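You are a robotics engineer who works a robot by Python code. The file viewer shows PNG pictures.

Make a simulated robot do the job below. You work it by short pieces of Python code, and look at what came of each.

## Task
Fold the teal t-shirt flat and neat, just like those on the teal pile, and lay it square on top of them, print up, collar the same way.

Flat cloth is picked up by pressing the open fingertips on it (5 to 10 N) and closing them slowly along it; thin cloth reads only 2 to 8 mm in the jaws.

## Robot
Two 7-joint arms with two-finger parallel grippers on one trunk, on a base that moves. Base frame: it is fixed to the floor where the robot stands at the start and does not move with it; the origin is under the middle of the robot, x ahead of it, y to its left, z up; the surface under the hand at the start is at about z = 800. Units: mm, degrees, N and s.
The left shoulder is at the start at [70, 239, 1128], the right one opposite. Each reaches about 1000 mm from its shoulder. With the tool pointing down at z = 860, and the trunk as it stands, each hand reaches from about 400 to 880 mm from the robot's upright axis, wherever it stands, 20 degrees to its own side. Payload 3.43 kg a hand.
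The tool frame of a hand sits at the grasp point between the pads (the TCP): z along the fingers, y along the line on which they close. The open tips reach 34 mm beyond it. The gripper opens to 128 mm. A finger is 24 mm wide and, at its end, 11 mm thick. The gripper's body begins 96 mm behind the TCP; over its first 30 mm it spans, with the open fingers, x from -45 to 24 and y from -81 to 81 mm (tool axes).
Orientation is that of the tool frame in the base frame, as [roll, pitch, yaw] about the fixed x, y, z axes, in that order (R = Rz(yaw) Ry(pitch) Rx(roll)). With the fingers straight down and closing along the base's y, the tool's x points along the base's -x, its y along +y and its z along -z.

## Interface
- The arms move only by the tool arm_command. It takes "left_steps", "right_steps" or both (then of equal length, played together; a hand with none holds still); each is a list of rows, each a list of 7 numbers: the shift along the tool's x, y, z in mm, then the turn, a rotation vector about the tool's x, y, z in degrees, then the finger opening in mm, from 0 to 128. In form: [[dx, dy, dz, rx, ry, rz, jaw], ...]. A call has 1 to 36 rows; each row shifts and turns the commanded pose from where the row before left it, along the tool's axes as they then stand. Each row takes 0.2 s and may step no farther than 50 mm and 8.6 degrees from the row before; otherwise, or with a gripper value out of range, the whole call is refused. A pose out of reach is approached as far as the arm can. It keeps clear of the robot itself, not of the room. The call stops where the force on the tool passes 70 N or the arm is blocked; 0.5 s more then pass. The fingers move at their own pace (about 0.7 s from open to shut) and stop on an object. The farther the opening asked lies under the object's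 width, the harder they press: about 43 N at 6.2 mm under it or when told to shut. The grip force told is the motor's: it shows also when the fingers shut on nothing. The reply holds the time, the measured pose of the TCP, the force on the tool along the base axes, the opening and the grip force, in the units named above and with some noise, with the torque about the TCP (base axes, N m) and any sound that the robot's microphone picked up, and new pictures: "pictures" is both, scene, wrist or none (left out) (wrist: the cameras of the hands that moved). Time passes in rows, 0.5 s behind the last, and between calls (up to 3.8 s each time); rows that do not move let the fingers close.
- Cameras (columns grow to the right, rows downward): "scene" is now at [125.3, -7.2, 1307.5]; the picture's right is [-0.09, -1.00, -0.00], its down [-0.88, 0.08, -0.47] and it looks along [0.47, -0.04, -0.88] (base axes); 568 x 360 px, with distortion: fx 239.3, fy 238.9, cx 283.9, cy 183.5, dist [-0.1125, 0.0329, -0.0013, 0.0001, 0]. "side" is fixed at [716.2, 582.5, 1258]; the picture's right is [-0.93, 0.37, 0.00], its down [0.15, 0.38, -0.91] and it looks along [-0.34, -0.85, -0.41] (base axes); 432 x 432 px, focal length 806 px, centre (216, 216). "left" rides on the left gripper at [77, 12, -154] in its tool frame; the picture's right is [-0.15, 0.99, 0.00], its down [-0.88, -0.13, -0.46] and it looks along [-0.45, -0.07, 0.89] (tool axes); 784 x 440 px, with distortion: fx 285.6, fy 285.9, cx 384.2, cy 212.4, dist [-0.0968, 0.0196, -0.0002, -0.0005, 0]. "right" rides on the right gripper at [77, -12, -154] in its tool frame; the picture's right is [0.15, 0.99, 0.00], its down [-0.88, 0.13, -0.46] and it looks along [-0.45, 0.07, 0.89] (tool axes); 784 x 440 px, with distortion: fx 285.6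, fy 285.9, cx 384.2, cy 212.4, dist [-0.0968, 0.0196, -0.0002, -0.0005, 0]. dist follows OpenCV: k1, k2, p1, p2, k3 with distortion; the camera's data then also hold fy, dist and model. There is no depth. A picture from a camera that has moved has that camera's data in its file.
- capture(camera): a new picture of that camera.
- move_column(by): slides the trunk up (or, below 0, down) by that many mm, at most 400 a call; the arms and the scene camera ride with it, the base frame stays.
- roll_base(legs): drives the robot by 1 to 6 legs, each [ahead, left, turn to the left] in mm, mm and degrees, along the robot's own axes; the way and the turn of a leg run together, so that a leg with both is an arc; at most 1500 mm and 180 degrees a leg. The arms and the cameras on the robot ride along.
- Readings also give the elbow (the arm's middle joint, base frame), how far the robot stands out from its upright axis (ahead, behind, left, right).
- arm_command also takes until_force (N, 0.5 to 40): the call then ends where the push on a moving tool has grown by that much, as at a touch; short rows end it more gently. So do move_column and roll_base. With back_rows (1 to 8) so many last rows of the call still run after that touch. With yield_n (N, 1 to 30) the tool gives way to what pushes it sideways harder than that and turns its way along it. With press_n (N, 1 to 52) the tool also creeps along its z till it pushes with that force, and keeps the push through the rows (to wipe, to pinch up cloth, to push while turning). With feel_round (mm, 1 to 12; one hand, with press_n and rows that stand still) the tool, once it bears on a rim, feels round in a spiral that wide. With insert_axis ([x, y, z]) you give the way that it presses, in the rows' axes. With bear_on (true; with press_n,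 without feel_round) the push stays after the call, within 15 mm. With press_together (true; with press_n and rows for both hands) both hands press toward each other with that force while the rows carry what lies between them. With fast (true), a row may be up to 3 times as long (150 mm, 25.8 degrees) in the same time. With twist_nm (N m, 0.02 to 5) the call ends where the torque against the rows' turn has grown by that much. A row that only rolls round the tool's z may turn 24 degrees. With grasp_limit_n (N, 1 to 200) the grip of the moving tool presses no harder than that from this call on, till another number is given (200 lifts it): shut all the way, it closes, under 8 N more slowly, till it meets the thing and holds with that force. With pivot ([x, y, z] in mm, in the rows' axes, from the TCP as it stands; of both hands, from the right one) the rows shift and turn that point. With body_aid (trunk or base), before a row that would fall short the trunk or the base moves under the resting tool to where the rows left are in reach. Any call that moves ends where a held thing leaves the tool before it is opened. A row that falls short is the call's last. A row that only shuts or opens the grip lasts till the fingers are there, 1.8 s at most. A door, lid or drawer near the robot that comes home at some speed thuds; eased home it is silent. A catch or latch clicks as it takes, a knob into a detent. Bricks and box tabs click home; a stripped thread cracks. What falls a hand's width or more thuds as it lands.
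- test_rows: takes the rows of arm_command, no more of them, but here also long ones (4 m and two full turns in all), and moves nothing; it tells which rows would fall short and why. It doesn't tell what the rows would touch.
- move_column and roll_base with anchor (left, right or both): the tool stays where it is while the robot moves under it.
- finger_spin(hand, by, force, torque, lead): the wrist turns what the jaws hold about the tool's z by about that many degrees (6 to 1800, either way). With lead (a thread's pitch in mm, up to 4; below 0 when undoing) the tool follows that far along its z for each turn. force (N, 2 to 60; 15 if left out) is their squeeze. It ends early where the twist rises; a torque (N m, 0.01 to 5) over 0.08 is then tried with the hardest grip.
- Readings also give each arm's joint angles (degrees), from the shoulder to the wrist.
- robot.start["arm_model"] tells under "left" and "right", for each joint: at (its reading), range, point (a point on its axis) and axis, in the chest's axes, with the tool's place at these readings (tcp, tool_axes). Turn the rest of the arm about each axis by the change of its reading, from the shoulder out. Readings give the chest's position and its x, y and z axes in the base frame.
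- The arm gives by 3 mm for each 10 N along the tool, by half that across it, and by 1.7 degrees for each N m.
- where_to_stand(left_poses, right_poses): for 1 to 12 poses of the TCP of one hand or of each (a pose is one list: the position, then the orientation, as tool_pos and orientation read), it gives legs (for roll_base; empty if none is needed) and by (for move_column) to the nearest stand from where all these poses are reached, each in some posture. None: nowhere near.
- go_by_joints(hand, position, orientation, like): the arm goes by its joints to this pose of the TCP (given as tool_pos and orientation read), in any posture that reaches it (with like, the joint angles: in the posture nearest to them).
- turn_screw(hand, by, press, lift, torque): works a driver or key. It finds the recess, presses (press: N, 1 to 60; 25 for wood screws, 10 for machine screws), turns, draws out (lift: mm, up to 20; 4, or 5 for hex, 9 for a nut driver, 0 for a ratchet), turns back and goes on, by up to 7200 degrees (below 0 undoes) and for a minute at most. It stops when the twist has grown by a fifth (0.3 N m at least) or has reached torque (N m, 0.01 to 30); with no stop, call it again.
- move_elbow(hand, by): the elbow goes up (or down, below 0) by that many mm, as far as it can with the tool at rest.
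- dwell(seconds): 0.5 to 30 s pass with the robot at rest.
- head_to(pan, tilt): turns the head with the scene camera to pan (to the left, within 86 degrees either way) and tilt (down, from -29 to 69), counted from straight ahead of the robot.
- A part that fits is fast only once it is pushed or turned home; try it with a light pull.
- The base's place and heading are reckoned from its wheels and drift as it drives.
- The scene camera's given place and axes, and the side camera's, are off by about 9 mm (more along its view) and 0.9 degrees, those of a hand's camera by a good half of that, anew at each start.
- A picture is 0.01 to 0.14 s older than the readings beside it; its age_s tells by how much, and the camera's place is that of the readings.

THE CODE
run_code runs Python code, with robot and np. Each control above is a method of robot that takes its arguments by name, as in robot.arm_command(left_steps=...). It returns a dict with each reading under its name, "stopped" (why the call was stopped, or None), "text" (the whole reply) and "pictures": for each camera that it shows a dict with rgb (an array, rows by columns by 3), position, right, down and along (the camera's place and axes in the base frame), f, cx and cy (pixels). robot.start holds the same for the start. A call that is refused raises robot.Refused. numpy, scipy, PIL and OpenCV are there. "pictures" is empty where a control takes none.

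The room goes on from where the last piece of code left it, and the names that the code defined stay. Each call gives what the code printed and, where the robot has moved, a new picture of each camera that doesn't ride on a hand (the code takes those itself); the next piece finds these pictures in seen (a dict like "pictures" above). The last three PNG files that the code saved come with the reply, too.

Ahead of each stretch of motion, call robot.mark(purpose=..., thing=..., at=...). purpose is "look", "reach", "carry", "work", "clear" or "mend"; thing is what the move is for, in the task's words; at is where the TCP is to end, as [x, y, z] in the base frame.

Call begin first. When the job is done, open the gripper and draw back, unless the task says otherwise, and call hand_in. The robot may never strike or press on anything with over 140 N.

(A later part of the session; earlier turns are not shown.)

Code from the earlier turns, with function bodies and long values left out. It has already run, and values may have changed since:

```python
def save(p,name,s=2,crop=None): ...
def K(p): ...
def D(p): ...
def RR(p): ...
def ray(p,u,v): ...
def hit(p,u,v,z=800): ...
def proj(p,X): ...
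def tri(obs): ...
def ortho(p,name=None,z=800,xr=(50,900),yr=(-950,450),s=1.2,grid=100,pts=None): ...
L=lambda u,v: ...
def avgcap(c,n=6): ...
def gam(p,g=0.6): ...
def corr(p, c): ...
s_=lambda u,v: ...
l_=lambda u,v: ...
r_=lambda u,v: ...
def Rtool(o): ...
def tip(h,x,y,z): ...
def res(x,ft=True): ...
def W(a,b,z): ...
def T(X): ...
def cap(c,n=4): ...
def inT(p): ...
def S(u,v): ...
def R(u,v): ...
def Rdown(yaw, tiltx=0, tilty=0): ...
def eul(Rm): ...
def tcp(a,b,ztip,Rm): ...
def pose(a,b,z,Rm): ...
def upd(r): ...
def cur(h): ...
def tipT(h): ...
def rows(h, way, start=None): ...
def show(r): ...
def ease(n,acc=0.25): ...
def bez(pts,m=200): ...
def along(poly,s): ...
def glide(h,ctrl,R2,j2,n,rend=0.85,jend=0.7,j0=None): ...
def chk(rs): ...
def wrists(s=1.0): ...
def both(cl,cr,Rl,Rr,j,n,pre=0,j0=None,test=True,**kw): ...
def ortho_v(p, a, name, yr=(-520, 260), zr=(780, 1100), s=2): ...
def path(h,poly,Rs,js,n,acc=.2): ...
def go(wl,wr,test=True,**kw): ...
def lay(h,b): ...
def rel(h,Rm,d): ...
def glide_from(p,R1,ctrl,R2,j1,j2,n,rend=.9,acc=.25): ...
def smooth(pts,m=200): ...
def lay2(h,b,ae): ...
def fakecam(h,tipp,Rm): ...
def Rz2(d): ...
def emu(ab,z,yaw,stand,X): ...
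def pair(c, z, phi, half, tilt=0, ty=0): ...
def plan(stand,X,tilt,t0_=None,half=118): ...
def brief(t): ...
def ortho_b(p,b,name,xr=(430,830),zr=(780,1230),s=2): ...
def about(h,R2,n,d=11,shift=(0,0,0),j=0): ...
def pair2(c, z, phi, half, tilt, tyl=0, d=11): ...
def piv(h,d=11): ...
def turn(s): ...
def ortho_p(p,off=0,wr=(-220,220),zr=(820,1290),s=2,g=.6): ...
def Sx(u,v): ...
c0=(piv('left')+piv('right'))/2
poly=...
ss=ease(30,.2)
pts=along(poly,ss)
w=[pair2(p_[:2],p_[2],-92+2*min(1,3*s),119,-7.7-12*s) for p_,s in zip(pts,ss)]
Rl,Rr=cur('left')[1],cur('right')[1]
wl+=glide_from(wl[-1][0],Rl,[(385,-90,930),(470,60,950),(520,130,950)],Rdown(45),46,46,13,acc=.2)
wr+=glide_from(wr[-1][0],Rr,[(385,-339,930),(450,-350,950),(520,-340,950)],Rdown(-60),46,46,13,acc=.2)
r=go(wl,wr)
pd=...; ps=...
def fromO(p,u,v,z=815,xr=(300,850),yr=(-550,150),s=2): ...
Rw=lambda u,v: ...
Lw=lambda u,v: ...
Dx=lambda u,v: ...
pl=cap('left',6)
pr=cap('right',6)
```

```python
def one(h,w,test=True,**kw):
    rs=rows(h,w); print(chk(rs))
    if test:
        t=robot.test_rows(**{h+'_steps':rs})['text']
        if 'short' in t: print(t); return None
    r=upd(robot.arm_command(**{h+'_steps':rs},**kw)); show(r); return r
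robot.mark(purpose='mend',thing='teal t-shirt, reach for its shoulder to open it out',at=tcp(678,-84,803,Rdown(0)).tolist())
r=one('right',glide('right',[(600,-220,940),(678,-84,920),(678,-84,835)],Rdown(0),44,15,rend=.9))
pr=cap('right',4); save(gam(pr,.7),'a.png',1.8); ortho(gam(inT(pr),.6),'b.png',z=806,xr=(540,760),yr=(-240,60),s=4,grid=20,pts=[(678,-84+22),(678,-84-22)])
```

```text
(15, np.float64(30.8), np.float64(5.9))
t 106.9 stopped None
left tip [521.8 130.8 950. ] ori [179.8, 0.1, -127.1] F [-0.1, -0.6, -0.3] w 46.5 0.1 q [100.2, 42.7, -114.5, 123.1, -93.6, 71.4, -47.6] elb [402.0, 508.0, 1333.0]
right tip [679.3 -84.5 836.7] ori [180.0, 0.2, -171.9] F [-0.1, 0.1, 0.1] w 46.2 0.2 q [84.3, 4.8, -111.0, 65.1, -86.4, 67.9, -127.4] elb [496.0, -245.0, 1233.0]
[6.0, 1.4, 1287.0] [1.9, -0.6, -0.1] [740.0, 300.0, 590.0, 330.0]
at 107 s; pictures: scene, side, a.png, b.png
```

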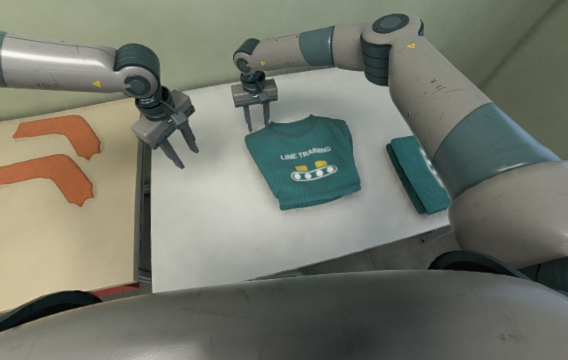

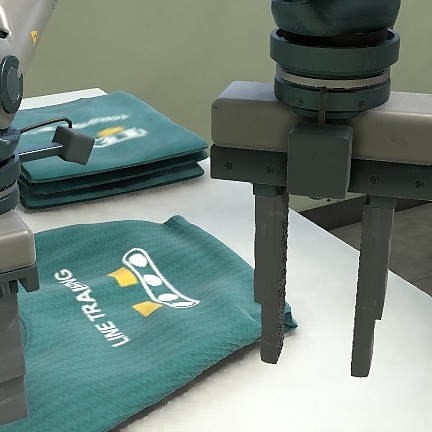

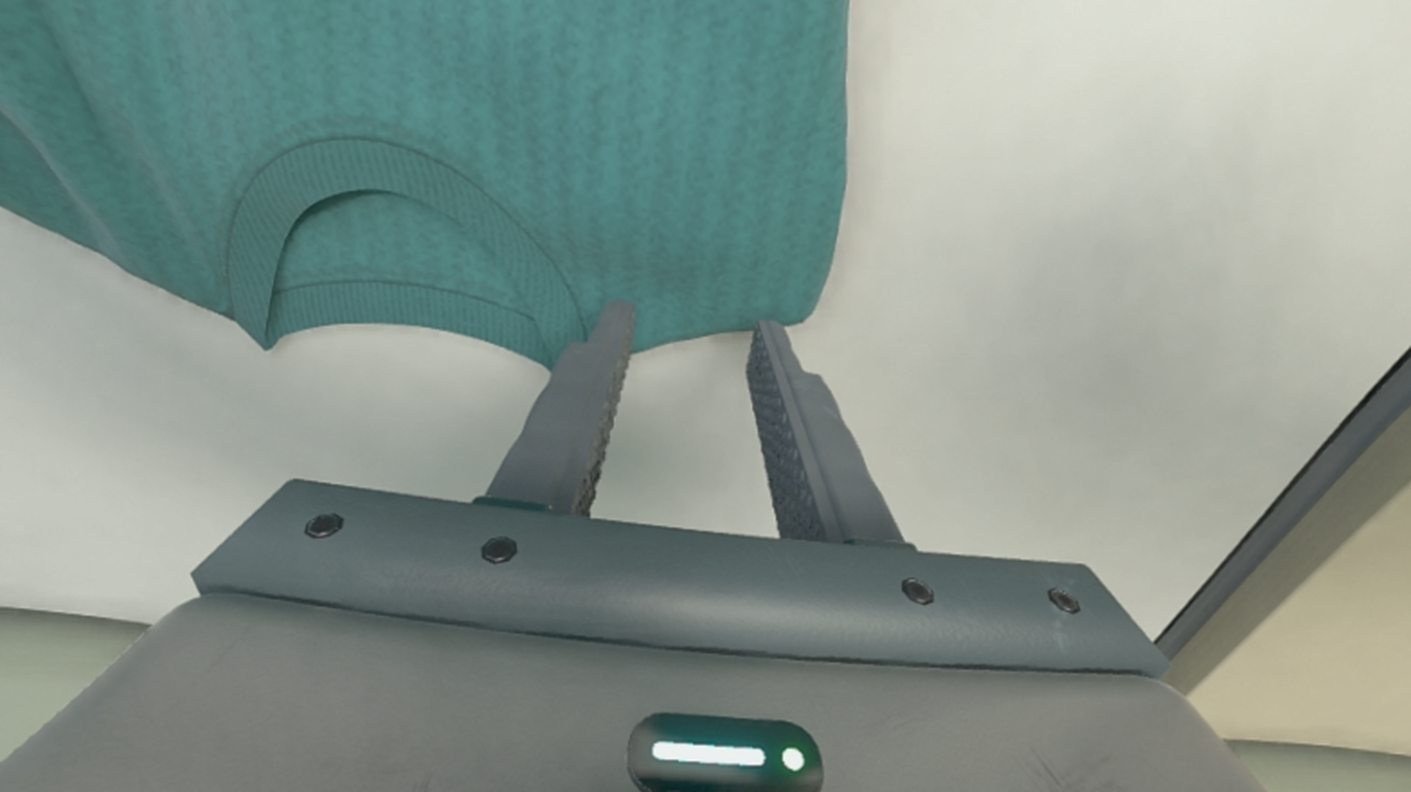

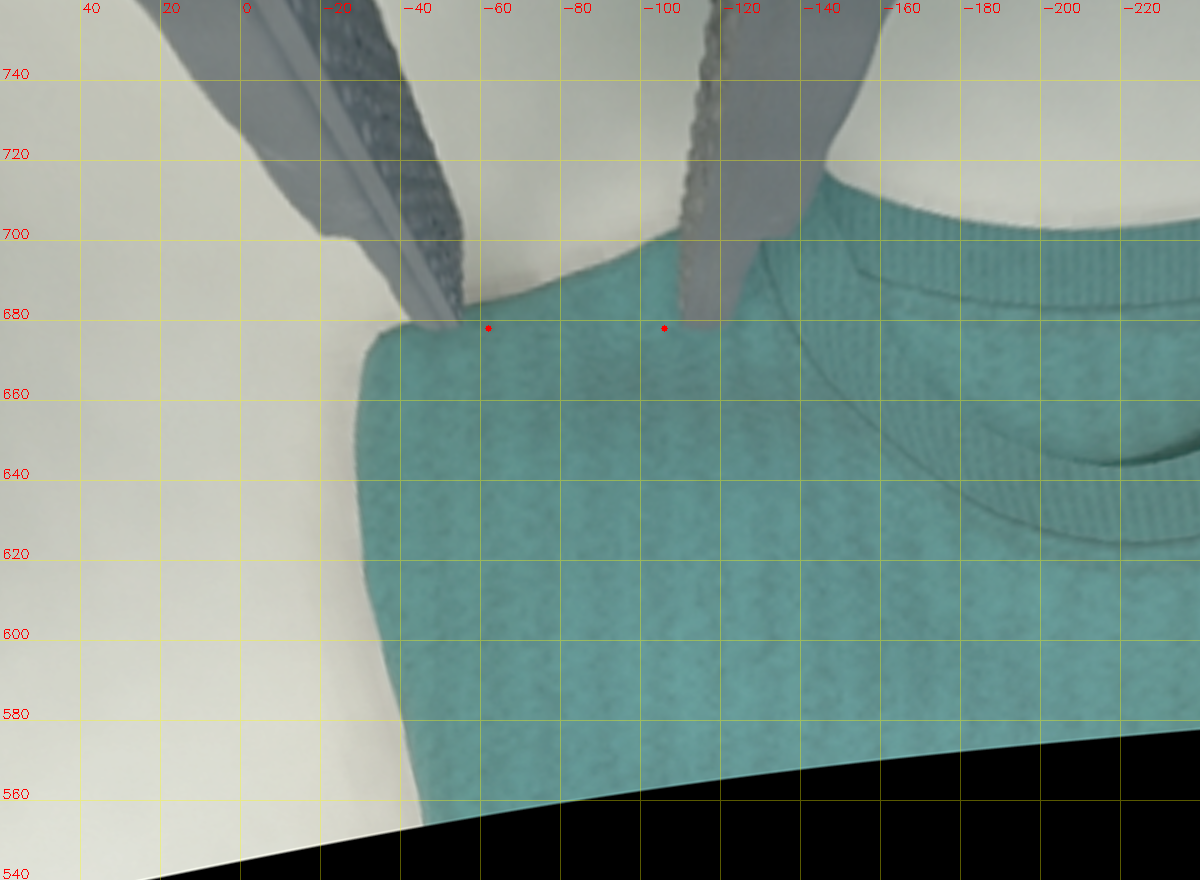

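```python
r=one('right',glide('right',[(676,-83,810)],Rdown(0),46,3,j0=46))
z=[[0,0,0,0,0,0,46]]*6+[[0,0,0,0,0,0,j] for j in (39,32,25,18,11,0)]
r=upd(robot.arm_command(right_steps=z,press_n=7)); show(r)
pr=cap('right',2); save(gam(pr,.7),'a.png',1.8); pl=cap('left',2); save(gam(pl,.7),'b.png',2.5,(0,0,450,260))
```

```text
(3, np.float64(12.0), np.float64(0.1))
t 108.2 stopped None
left tip [521.8 130.8 950.1] ori [179.8, 0.1, -127.1] F [-0.1, -0.8, -0.3] w 46.5 0.1 q [100.2, 42.7, -114.5, 123.1, -93.6, 71.4, -47.6] elb [402.0, 508.0, 1333.0]
right tip [676.1 -82.7 810. ] ori [-180.0, 0.0, -171.9] F [0.0, 0.3, 0.5] w 46.2 0.0 q [82.0, 4.0, -111.6, 63.1, -87.4, 66.5, -127.9] elb [494.1, -239.0, 1216.0]
[5.9, 1.4, 1287.0] [1.9, -0.6, -0.1] [740.0, 300.0, 590.0, 320.0]
t 112.3 stopped None
left tip [521.5 130.6 950.2] ori [179.8, 0.1, -127.1] F [0.1, -0.9, -0.4] w 46.5 0.2 q [100.1, 42.7, -114.5, 123.0, -93.5, 71.4, -47.7] elb [402.0, 508.0, 1333.0]
right tip [676.8 -83.5 804. ] ori [-179.8, -0.4, -172.0] F [0.2, -1.6, 6.9] w 4.3 30.0 q [81.2, 3.4, -111.6, 61.5, -87.2, 66.7, -128.9] elb [493.0, -235.0, 1210.0]
[5.1, 1.3, 1287.0] [1.9, -0.6, -0.1] [740.0, 300.0, 590.0, 320.0]
at 113 s; pictures: scene, side, a.png, b.png
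```

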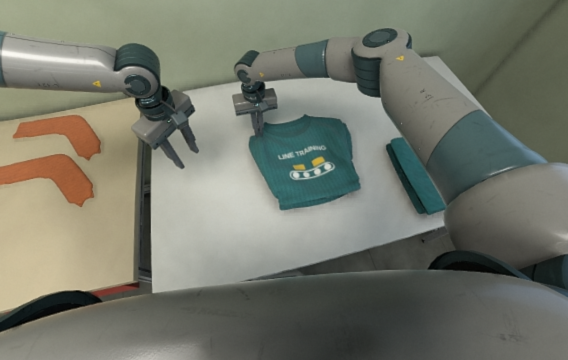

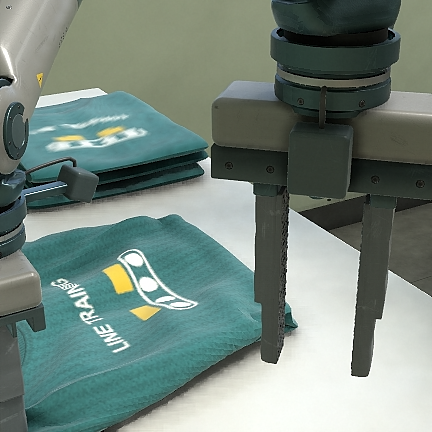

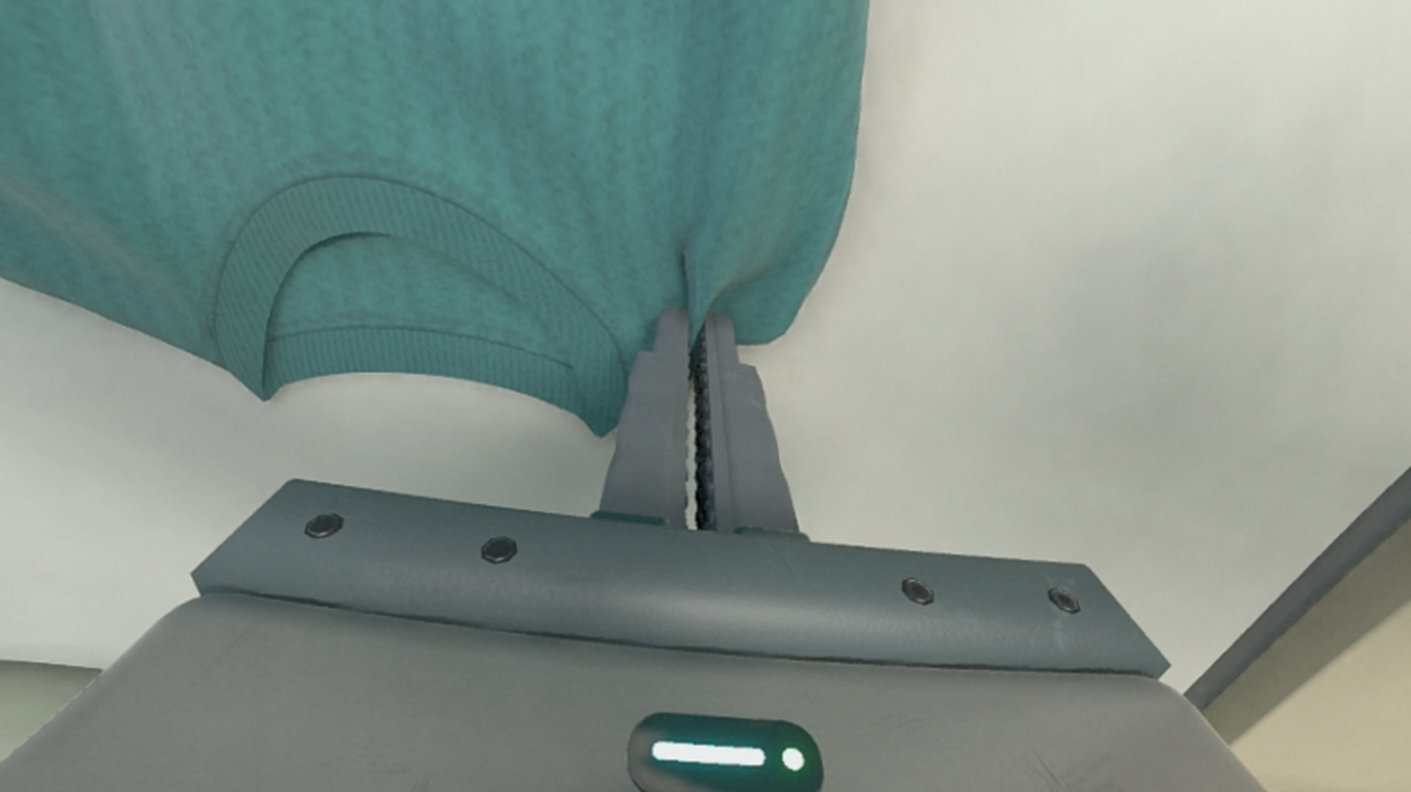

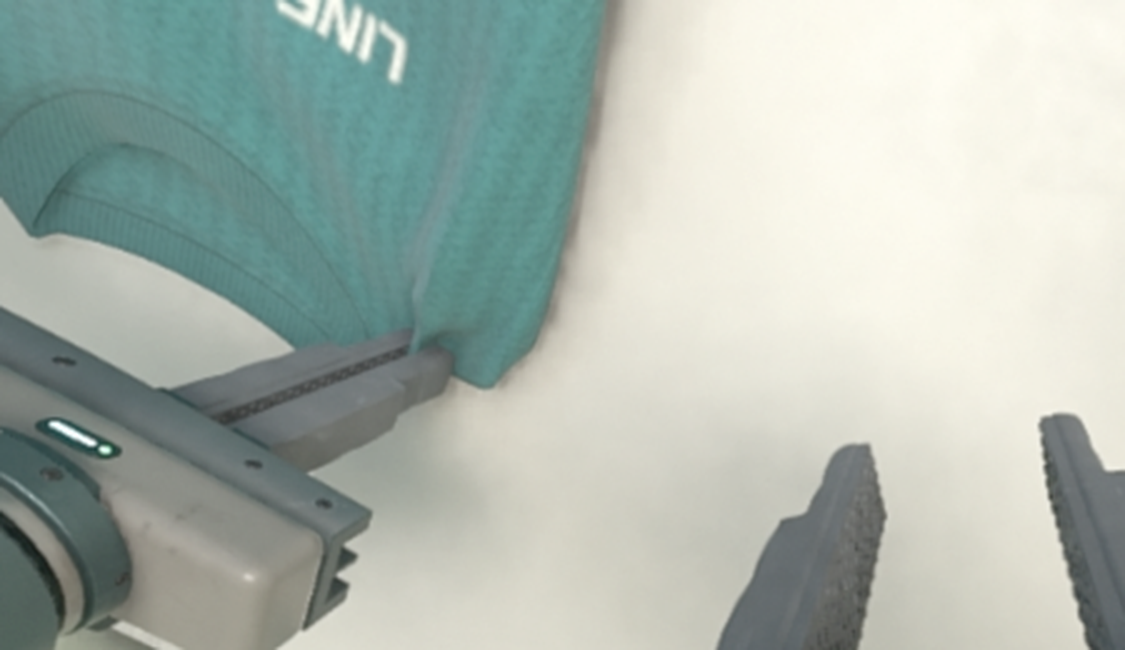

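```python
robot.mark(purpose='mend',thing='teal t-shirt, open the half fold',at=tcp(510,-280,990,Rdown(-55)).tolist())
wr=glide('right',[(670,-90,920),(590,-180,1010),(510,-280,990)],Rdown(-55),0,16,j0=0,rend=1)
wl=glide('left',[(560,110,950),(600,30,910)],Rdown(5),46,16,j0=46,rend=1)
r=go(wl,wr)
if r:
    pl,pr=wrists(); ps=cap('scene',8); ortho(gam(inT(ps),.6),'s.png',z=810,xr=(300,850),yr=(-550,150),s=2,grid=50); ortho(gam(inT(pl),.6),'b.png',z=810,xr=(480,760),yr=(-260,60),s=4,grid=20)
```

```text
(16, np.float64(11.3), np.float64(3.3)) (16, np.float64(29.6), np.float64(4.6))
t 116.9 stopped None
left tip [600.3  29.  909.8] ori [179.9, 0.0, -166.8] F [0.1, 0.1, 0.1] w 46.5 0.0 q [94.2, 26.9, -112.7, 101.3, -90.5, 68.9, -93.0] elb [466.0, 406.0, 1304.0]
right tip [ 508.7 -280.8  985.2] ori [179.6, 0.0, 133.2] F [0.2, 0.0, -0.1] w 4.0 28.2 q [103.6, 41.7, -113.3, 115.8, -87.2, 72.5, -61.6] elb [403.0, -502.0, 1355.0]
[5.8, -0.5, 1287.2] [1.9, -0.6, -0.1] [640.0, 300.0, 480.0, 580.0]
at 117 s; pictures: scene, side, w.png, s.png, b.png
```

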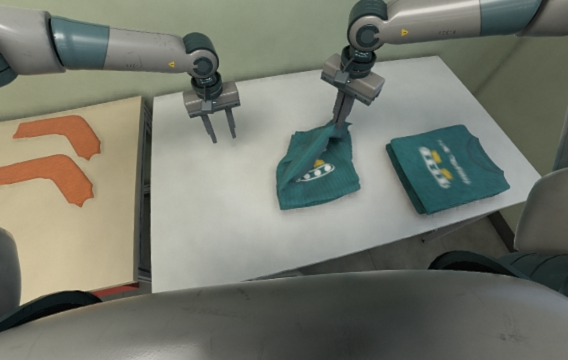

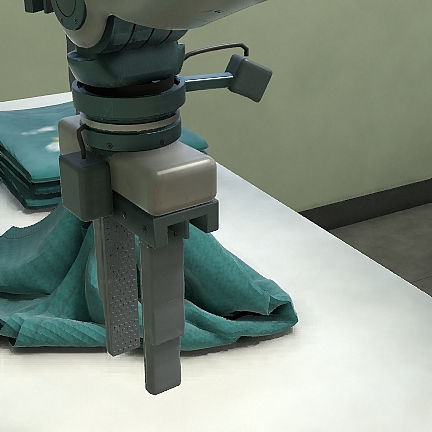

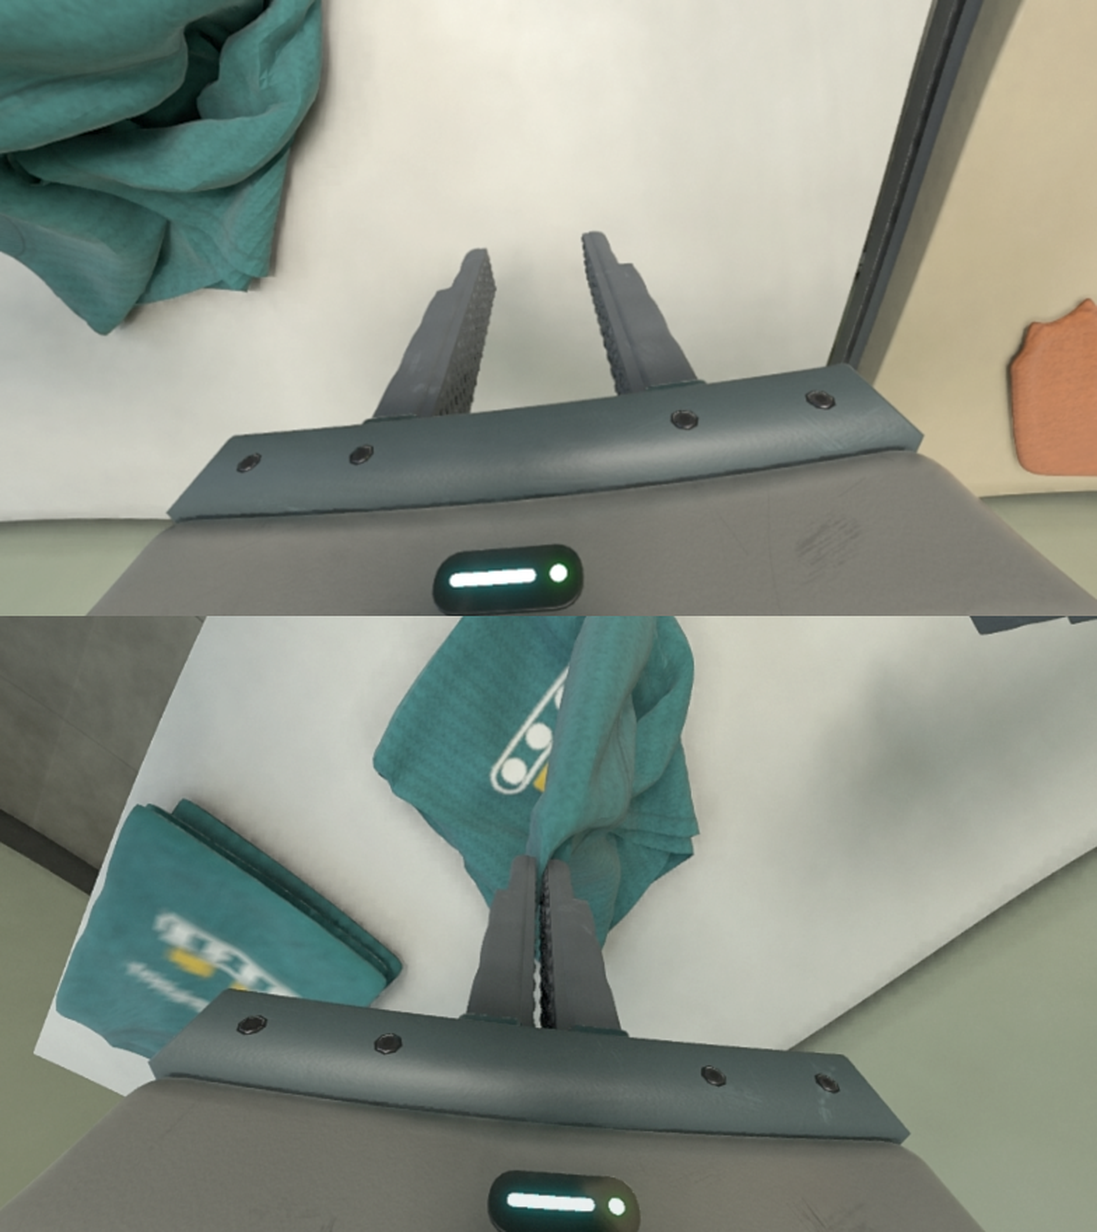

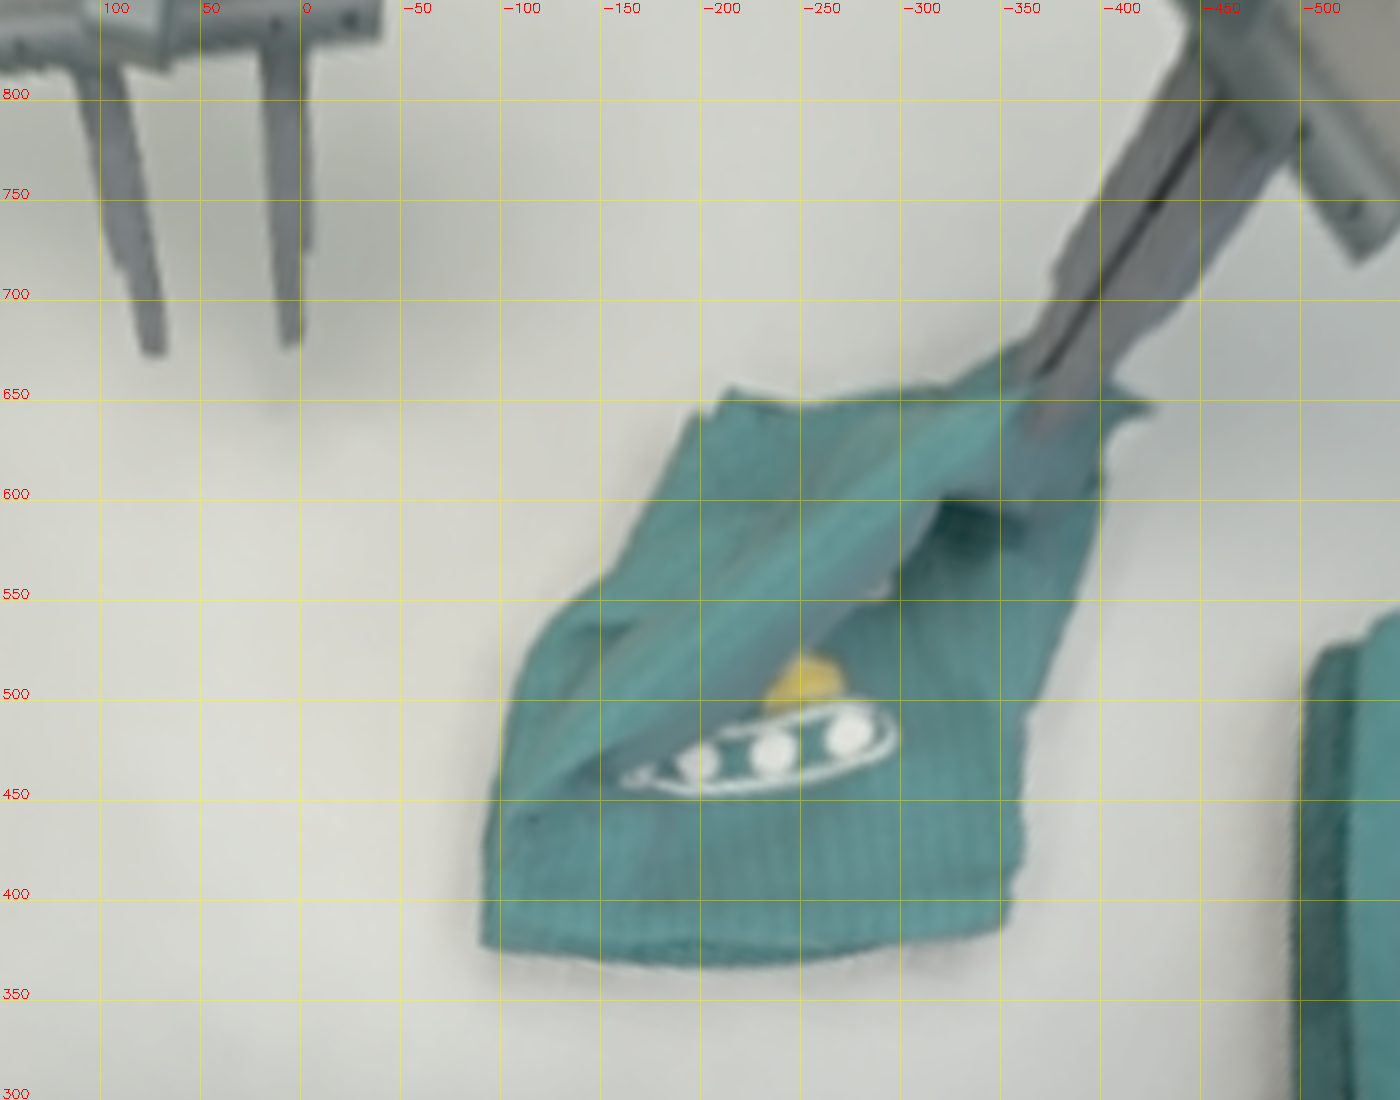

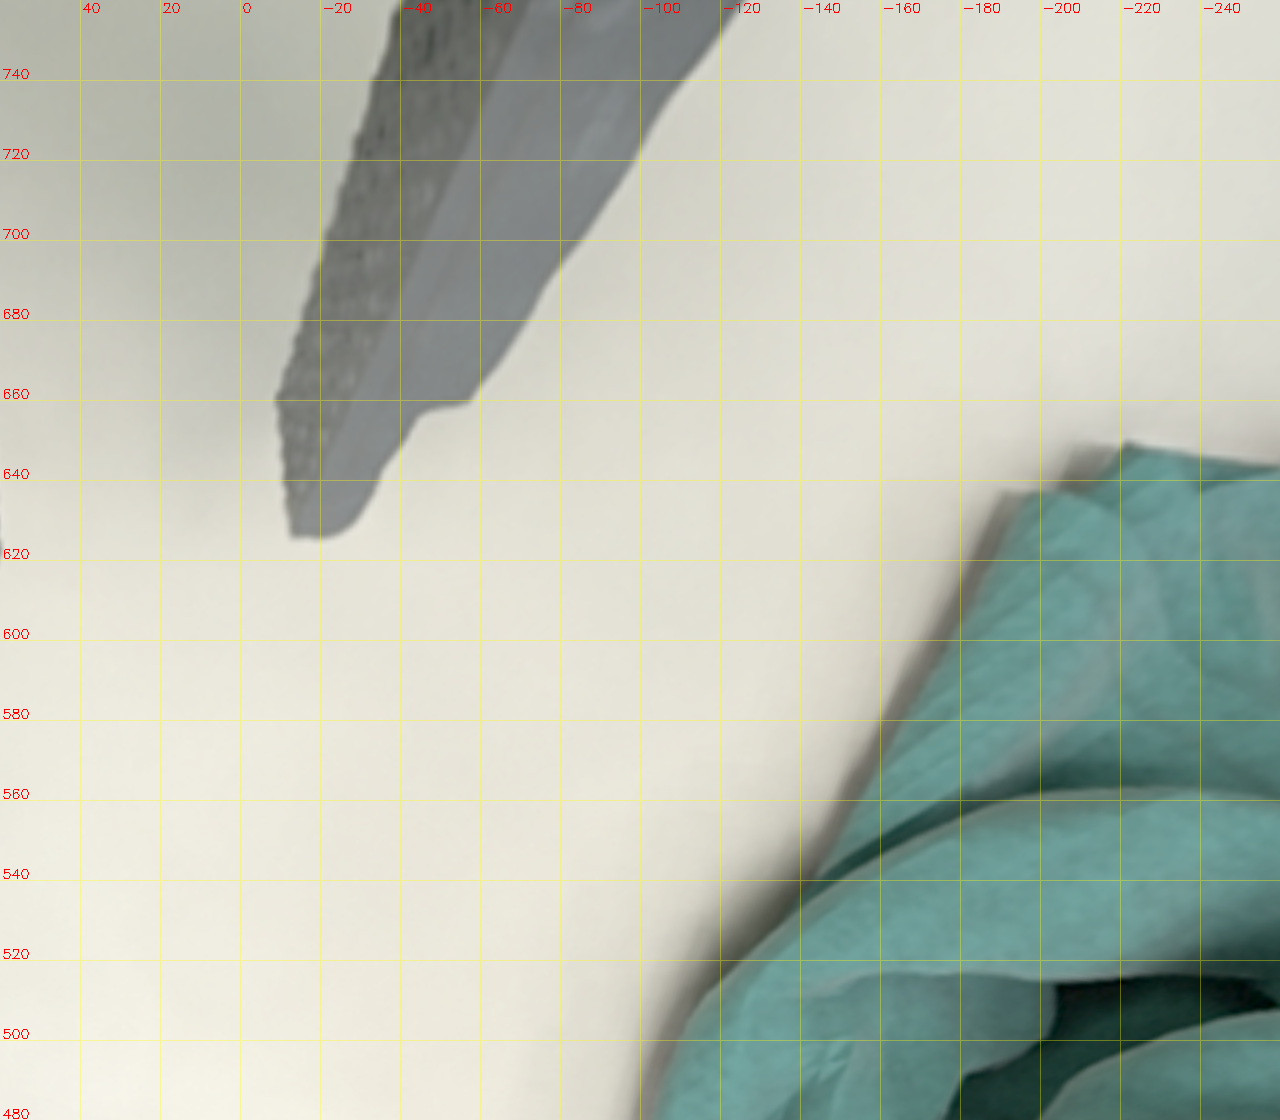

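```python
pl=cap('left',8); pr=cap('right',8); pd=cap('side',8)
save(gam(pl,.6),'a.png',5,(0,0,280,260)); save(gam(pr,.6),'b.png',5,(250,0,530,270)); save(gam(pd,.6),'c.png',5,(0,170,310,370))
```

```text
at 117 s; pictures: a.png, b.png, c.png
```

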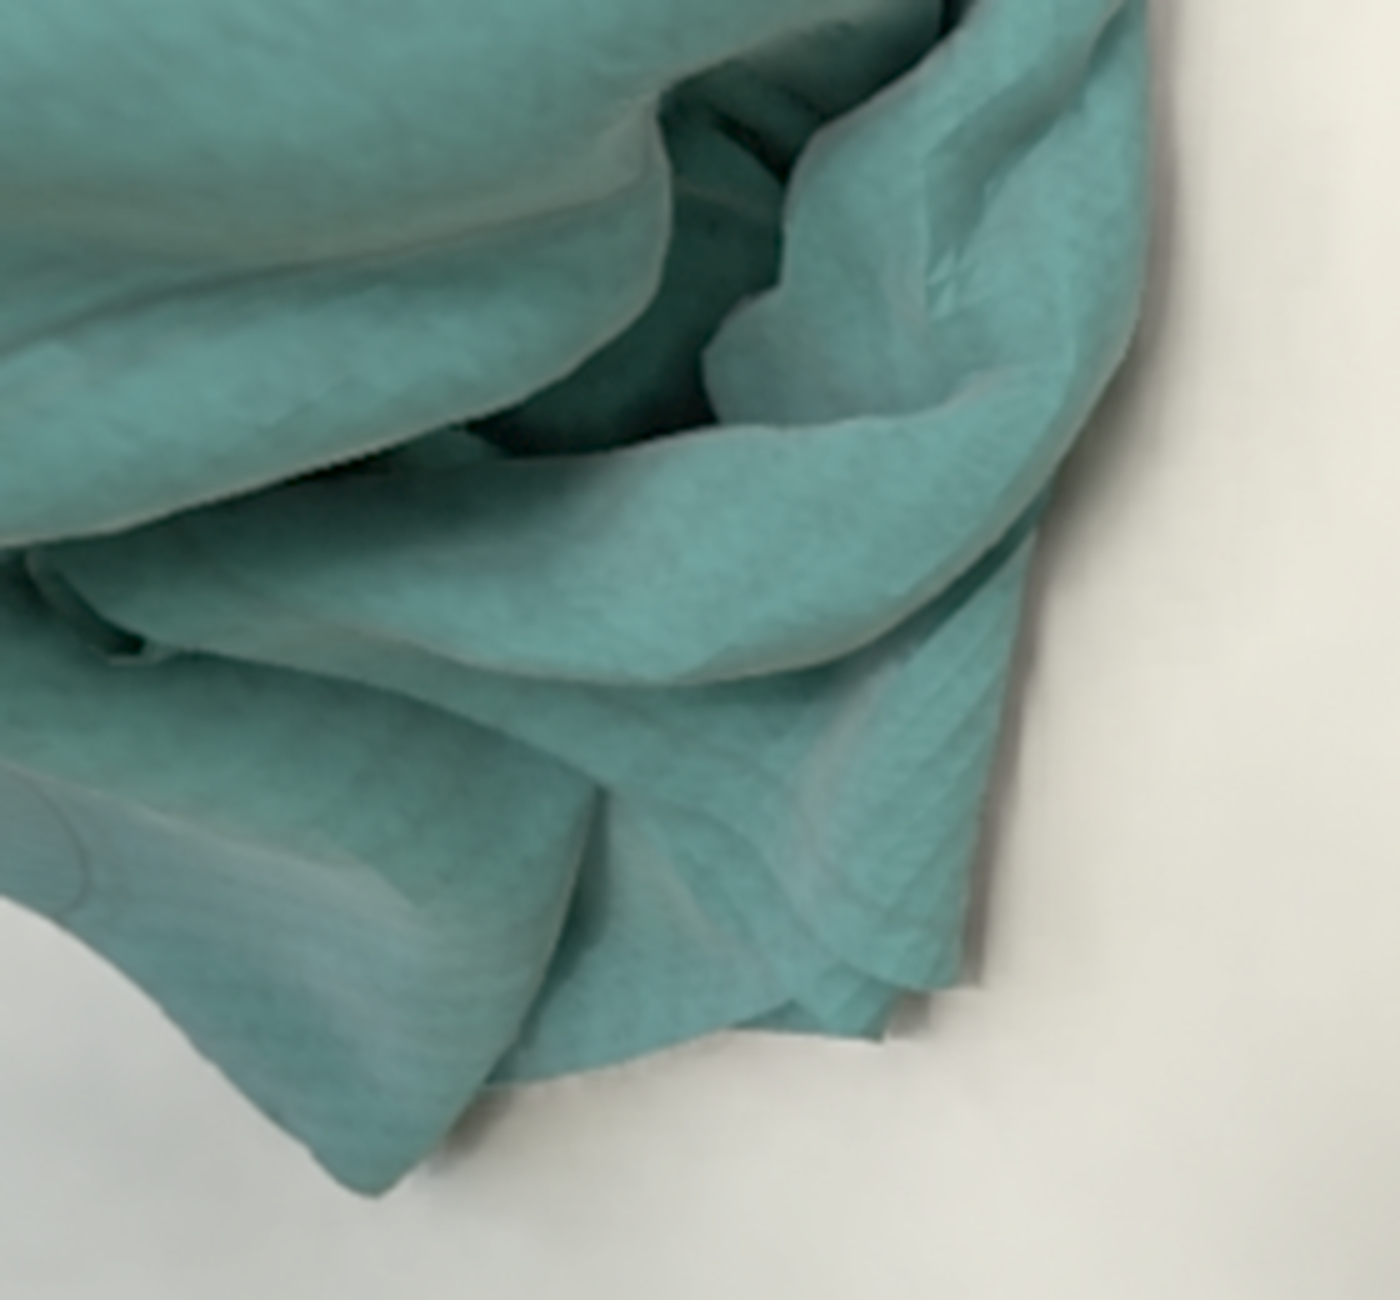

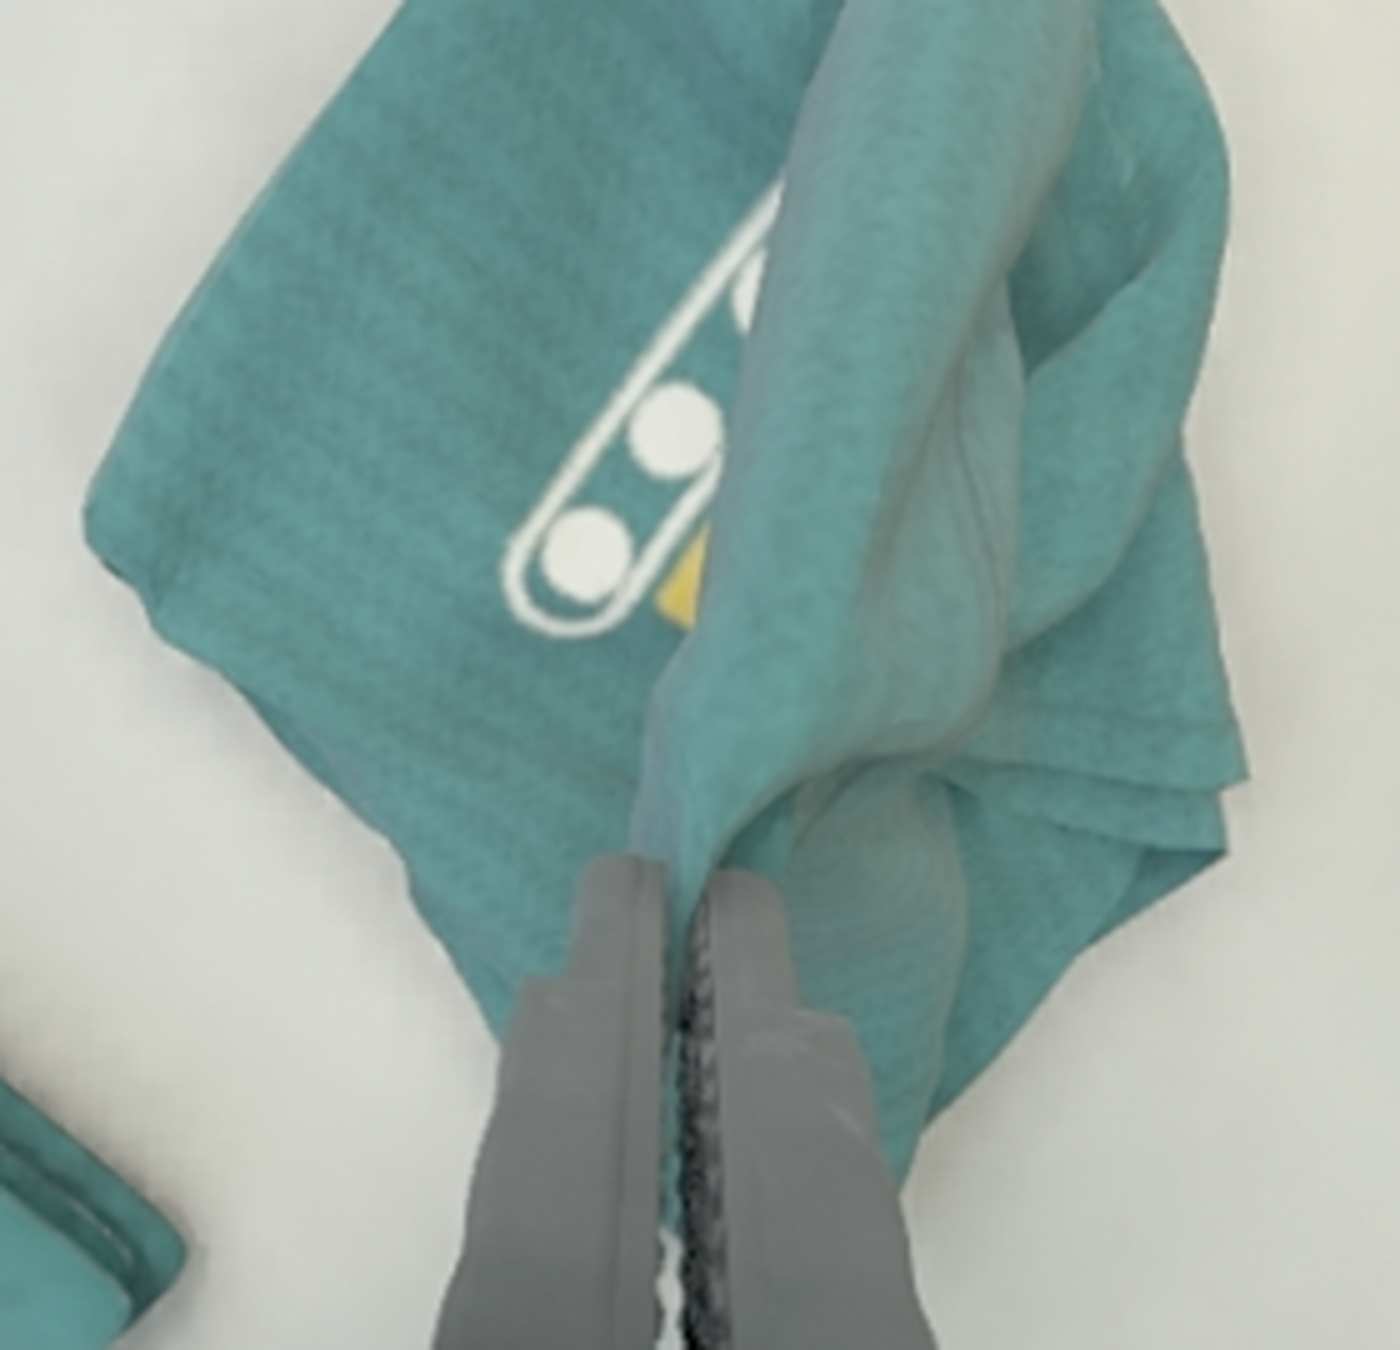

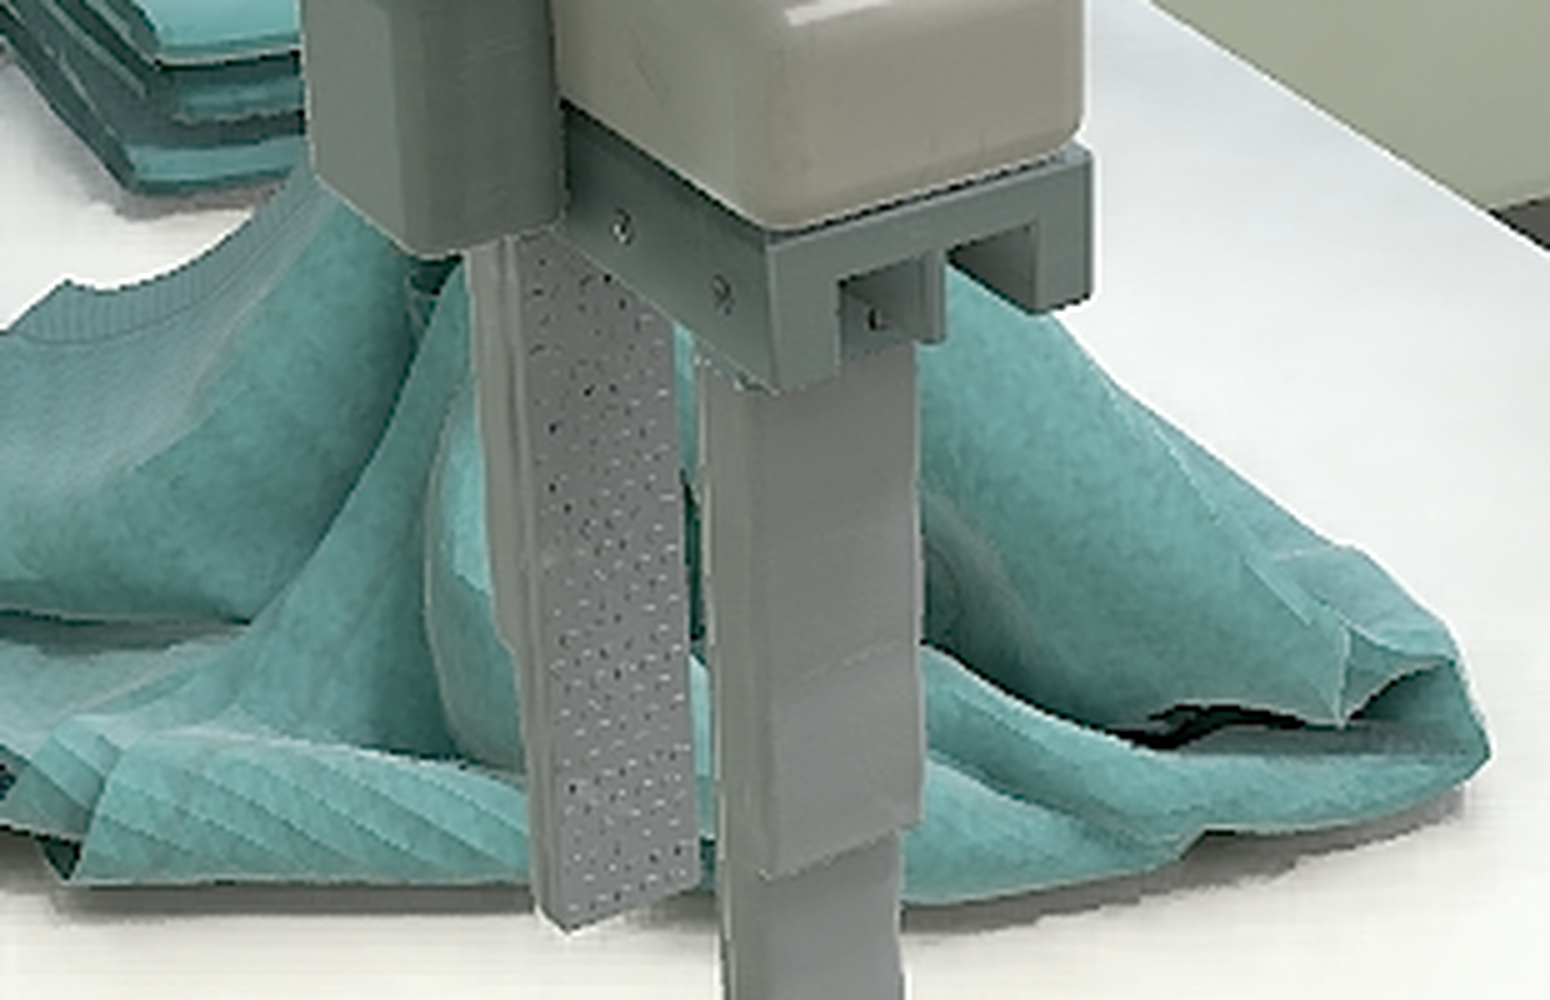

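```python
X,e=tri([(pl,110/5,640/5),(pd,428/5,315/5+170)]); print(T(X),e)
print('right tip in left cam',proj(pl,tcp(*tipT('right'),np.zeros((3,3)))),'side',proj(pd,W(*tipT('right'))))
print('hem pt in right',proj(pr,X),'scene',proj(ps,X))
ps=cap('scene',12); save(gam(ps,.55),'a.png',12,(265,105,375,215))
r=robot.capture(camera='side'); save(gam(pd,.6),'c.png',9,(0,140,130,290))
```

```text
[ 535.8 -257.5  884.3] [3.0, 3.0]
right tip in left cam [[-1000. -1000.]] side [[ 93.3 128.9]]
hem pt in right [[418.9 151.8]] scene [[320.6 142.1]]
at 117 s; pictures: a.png, c.png
```

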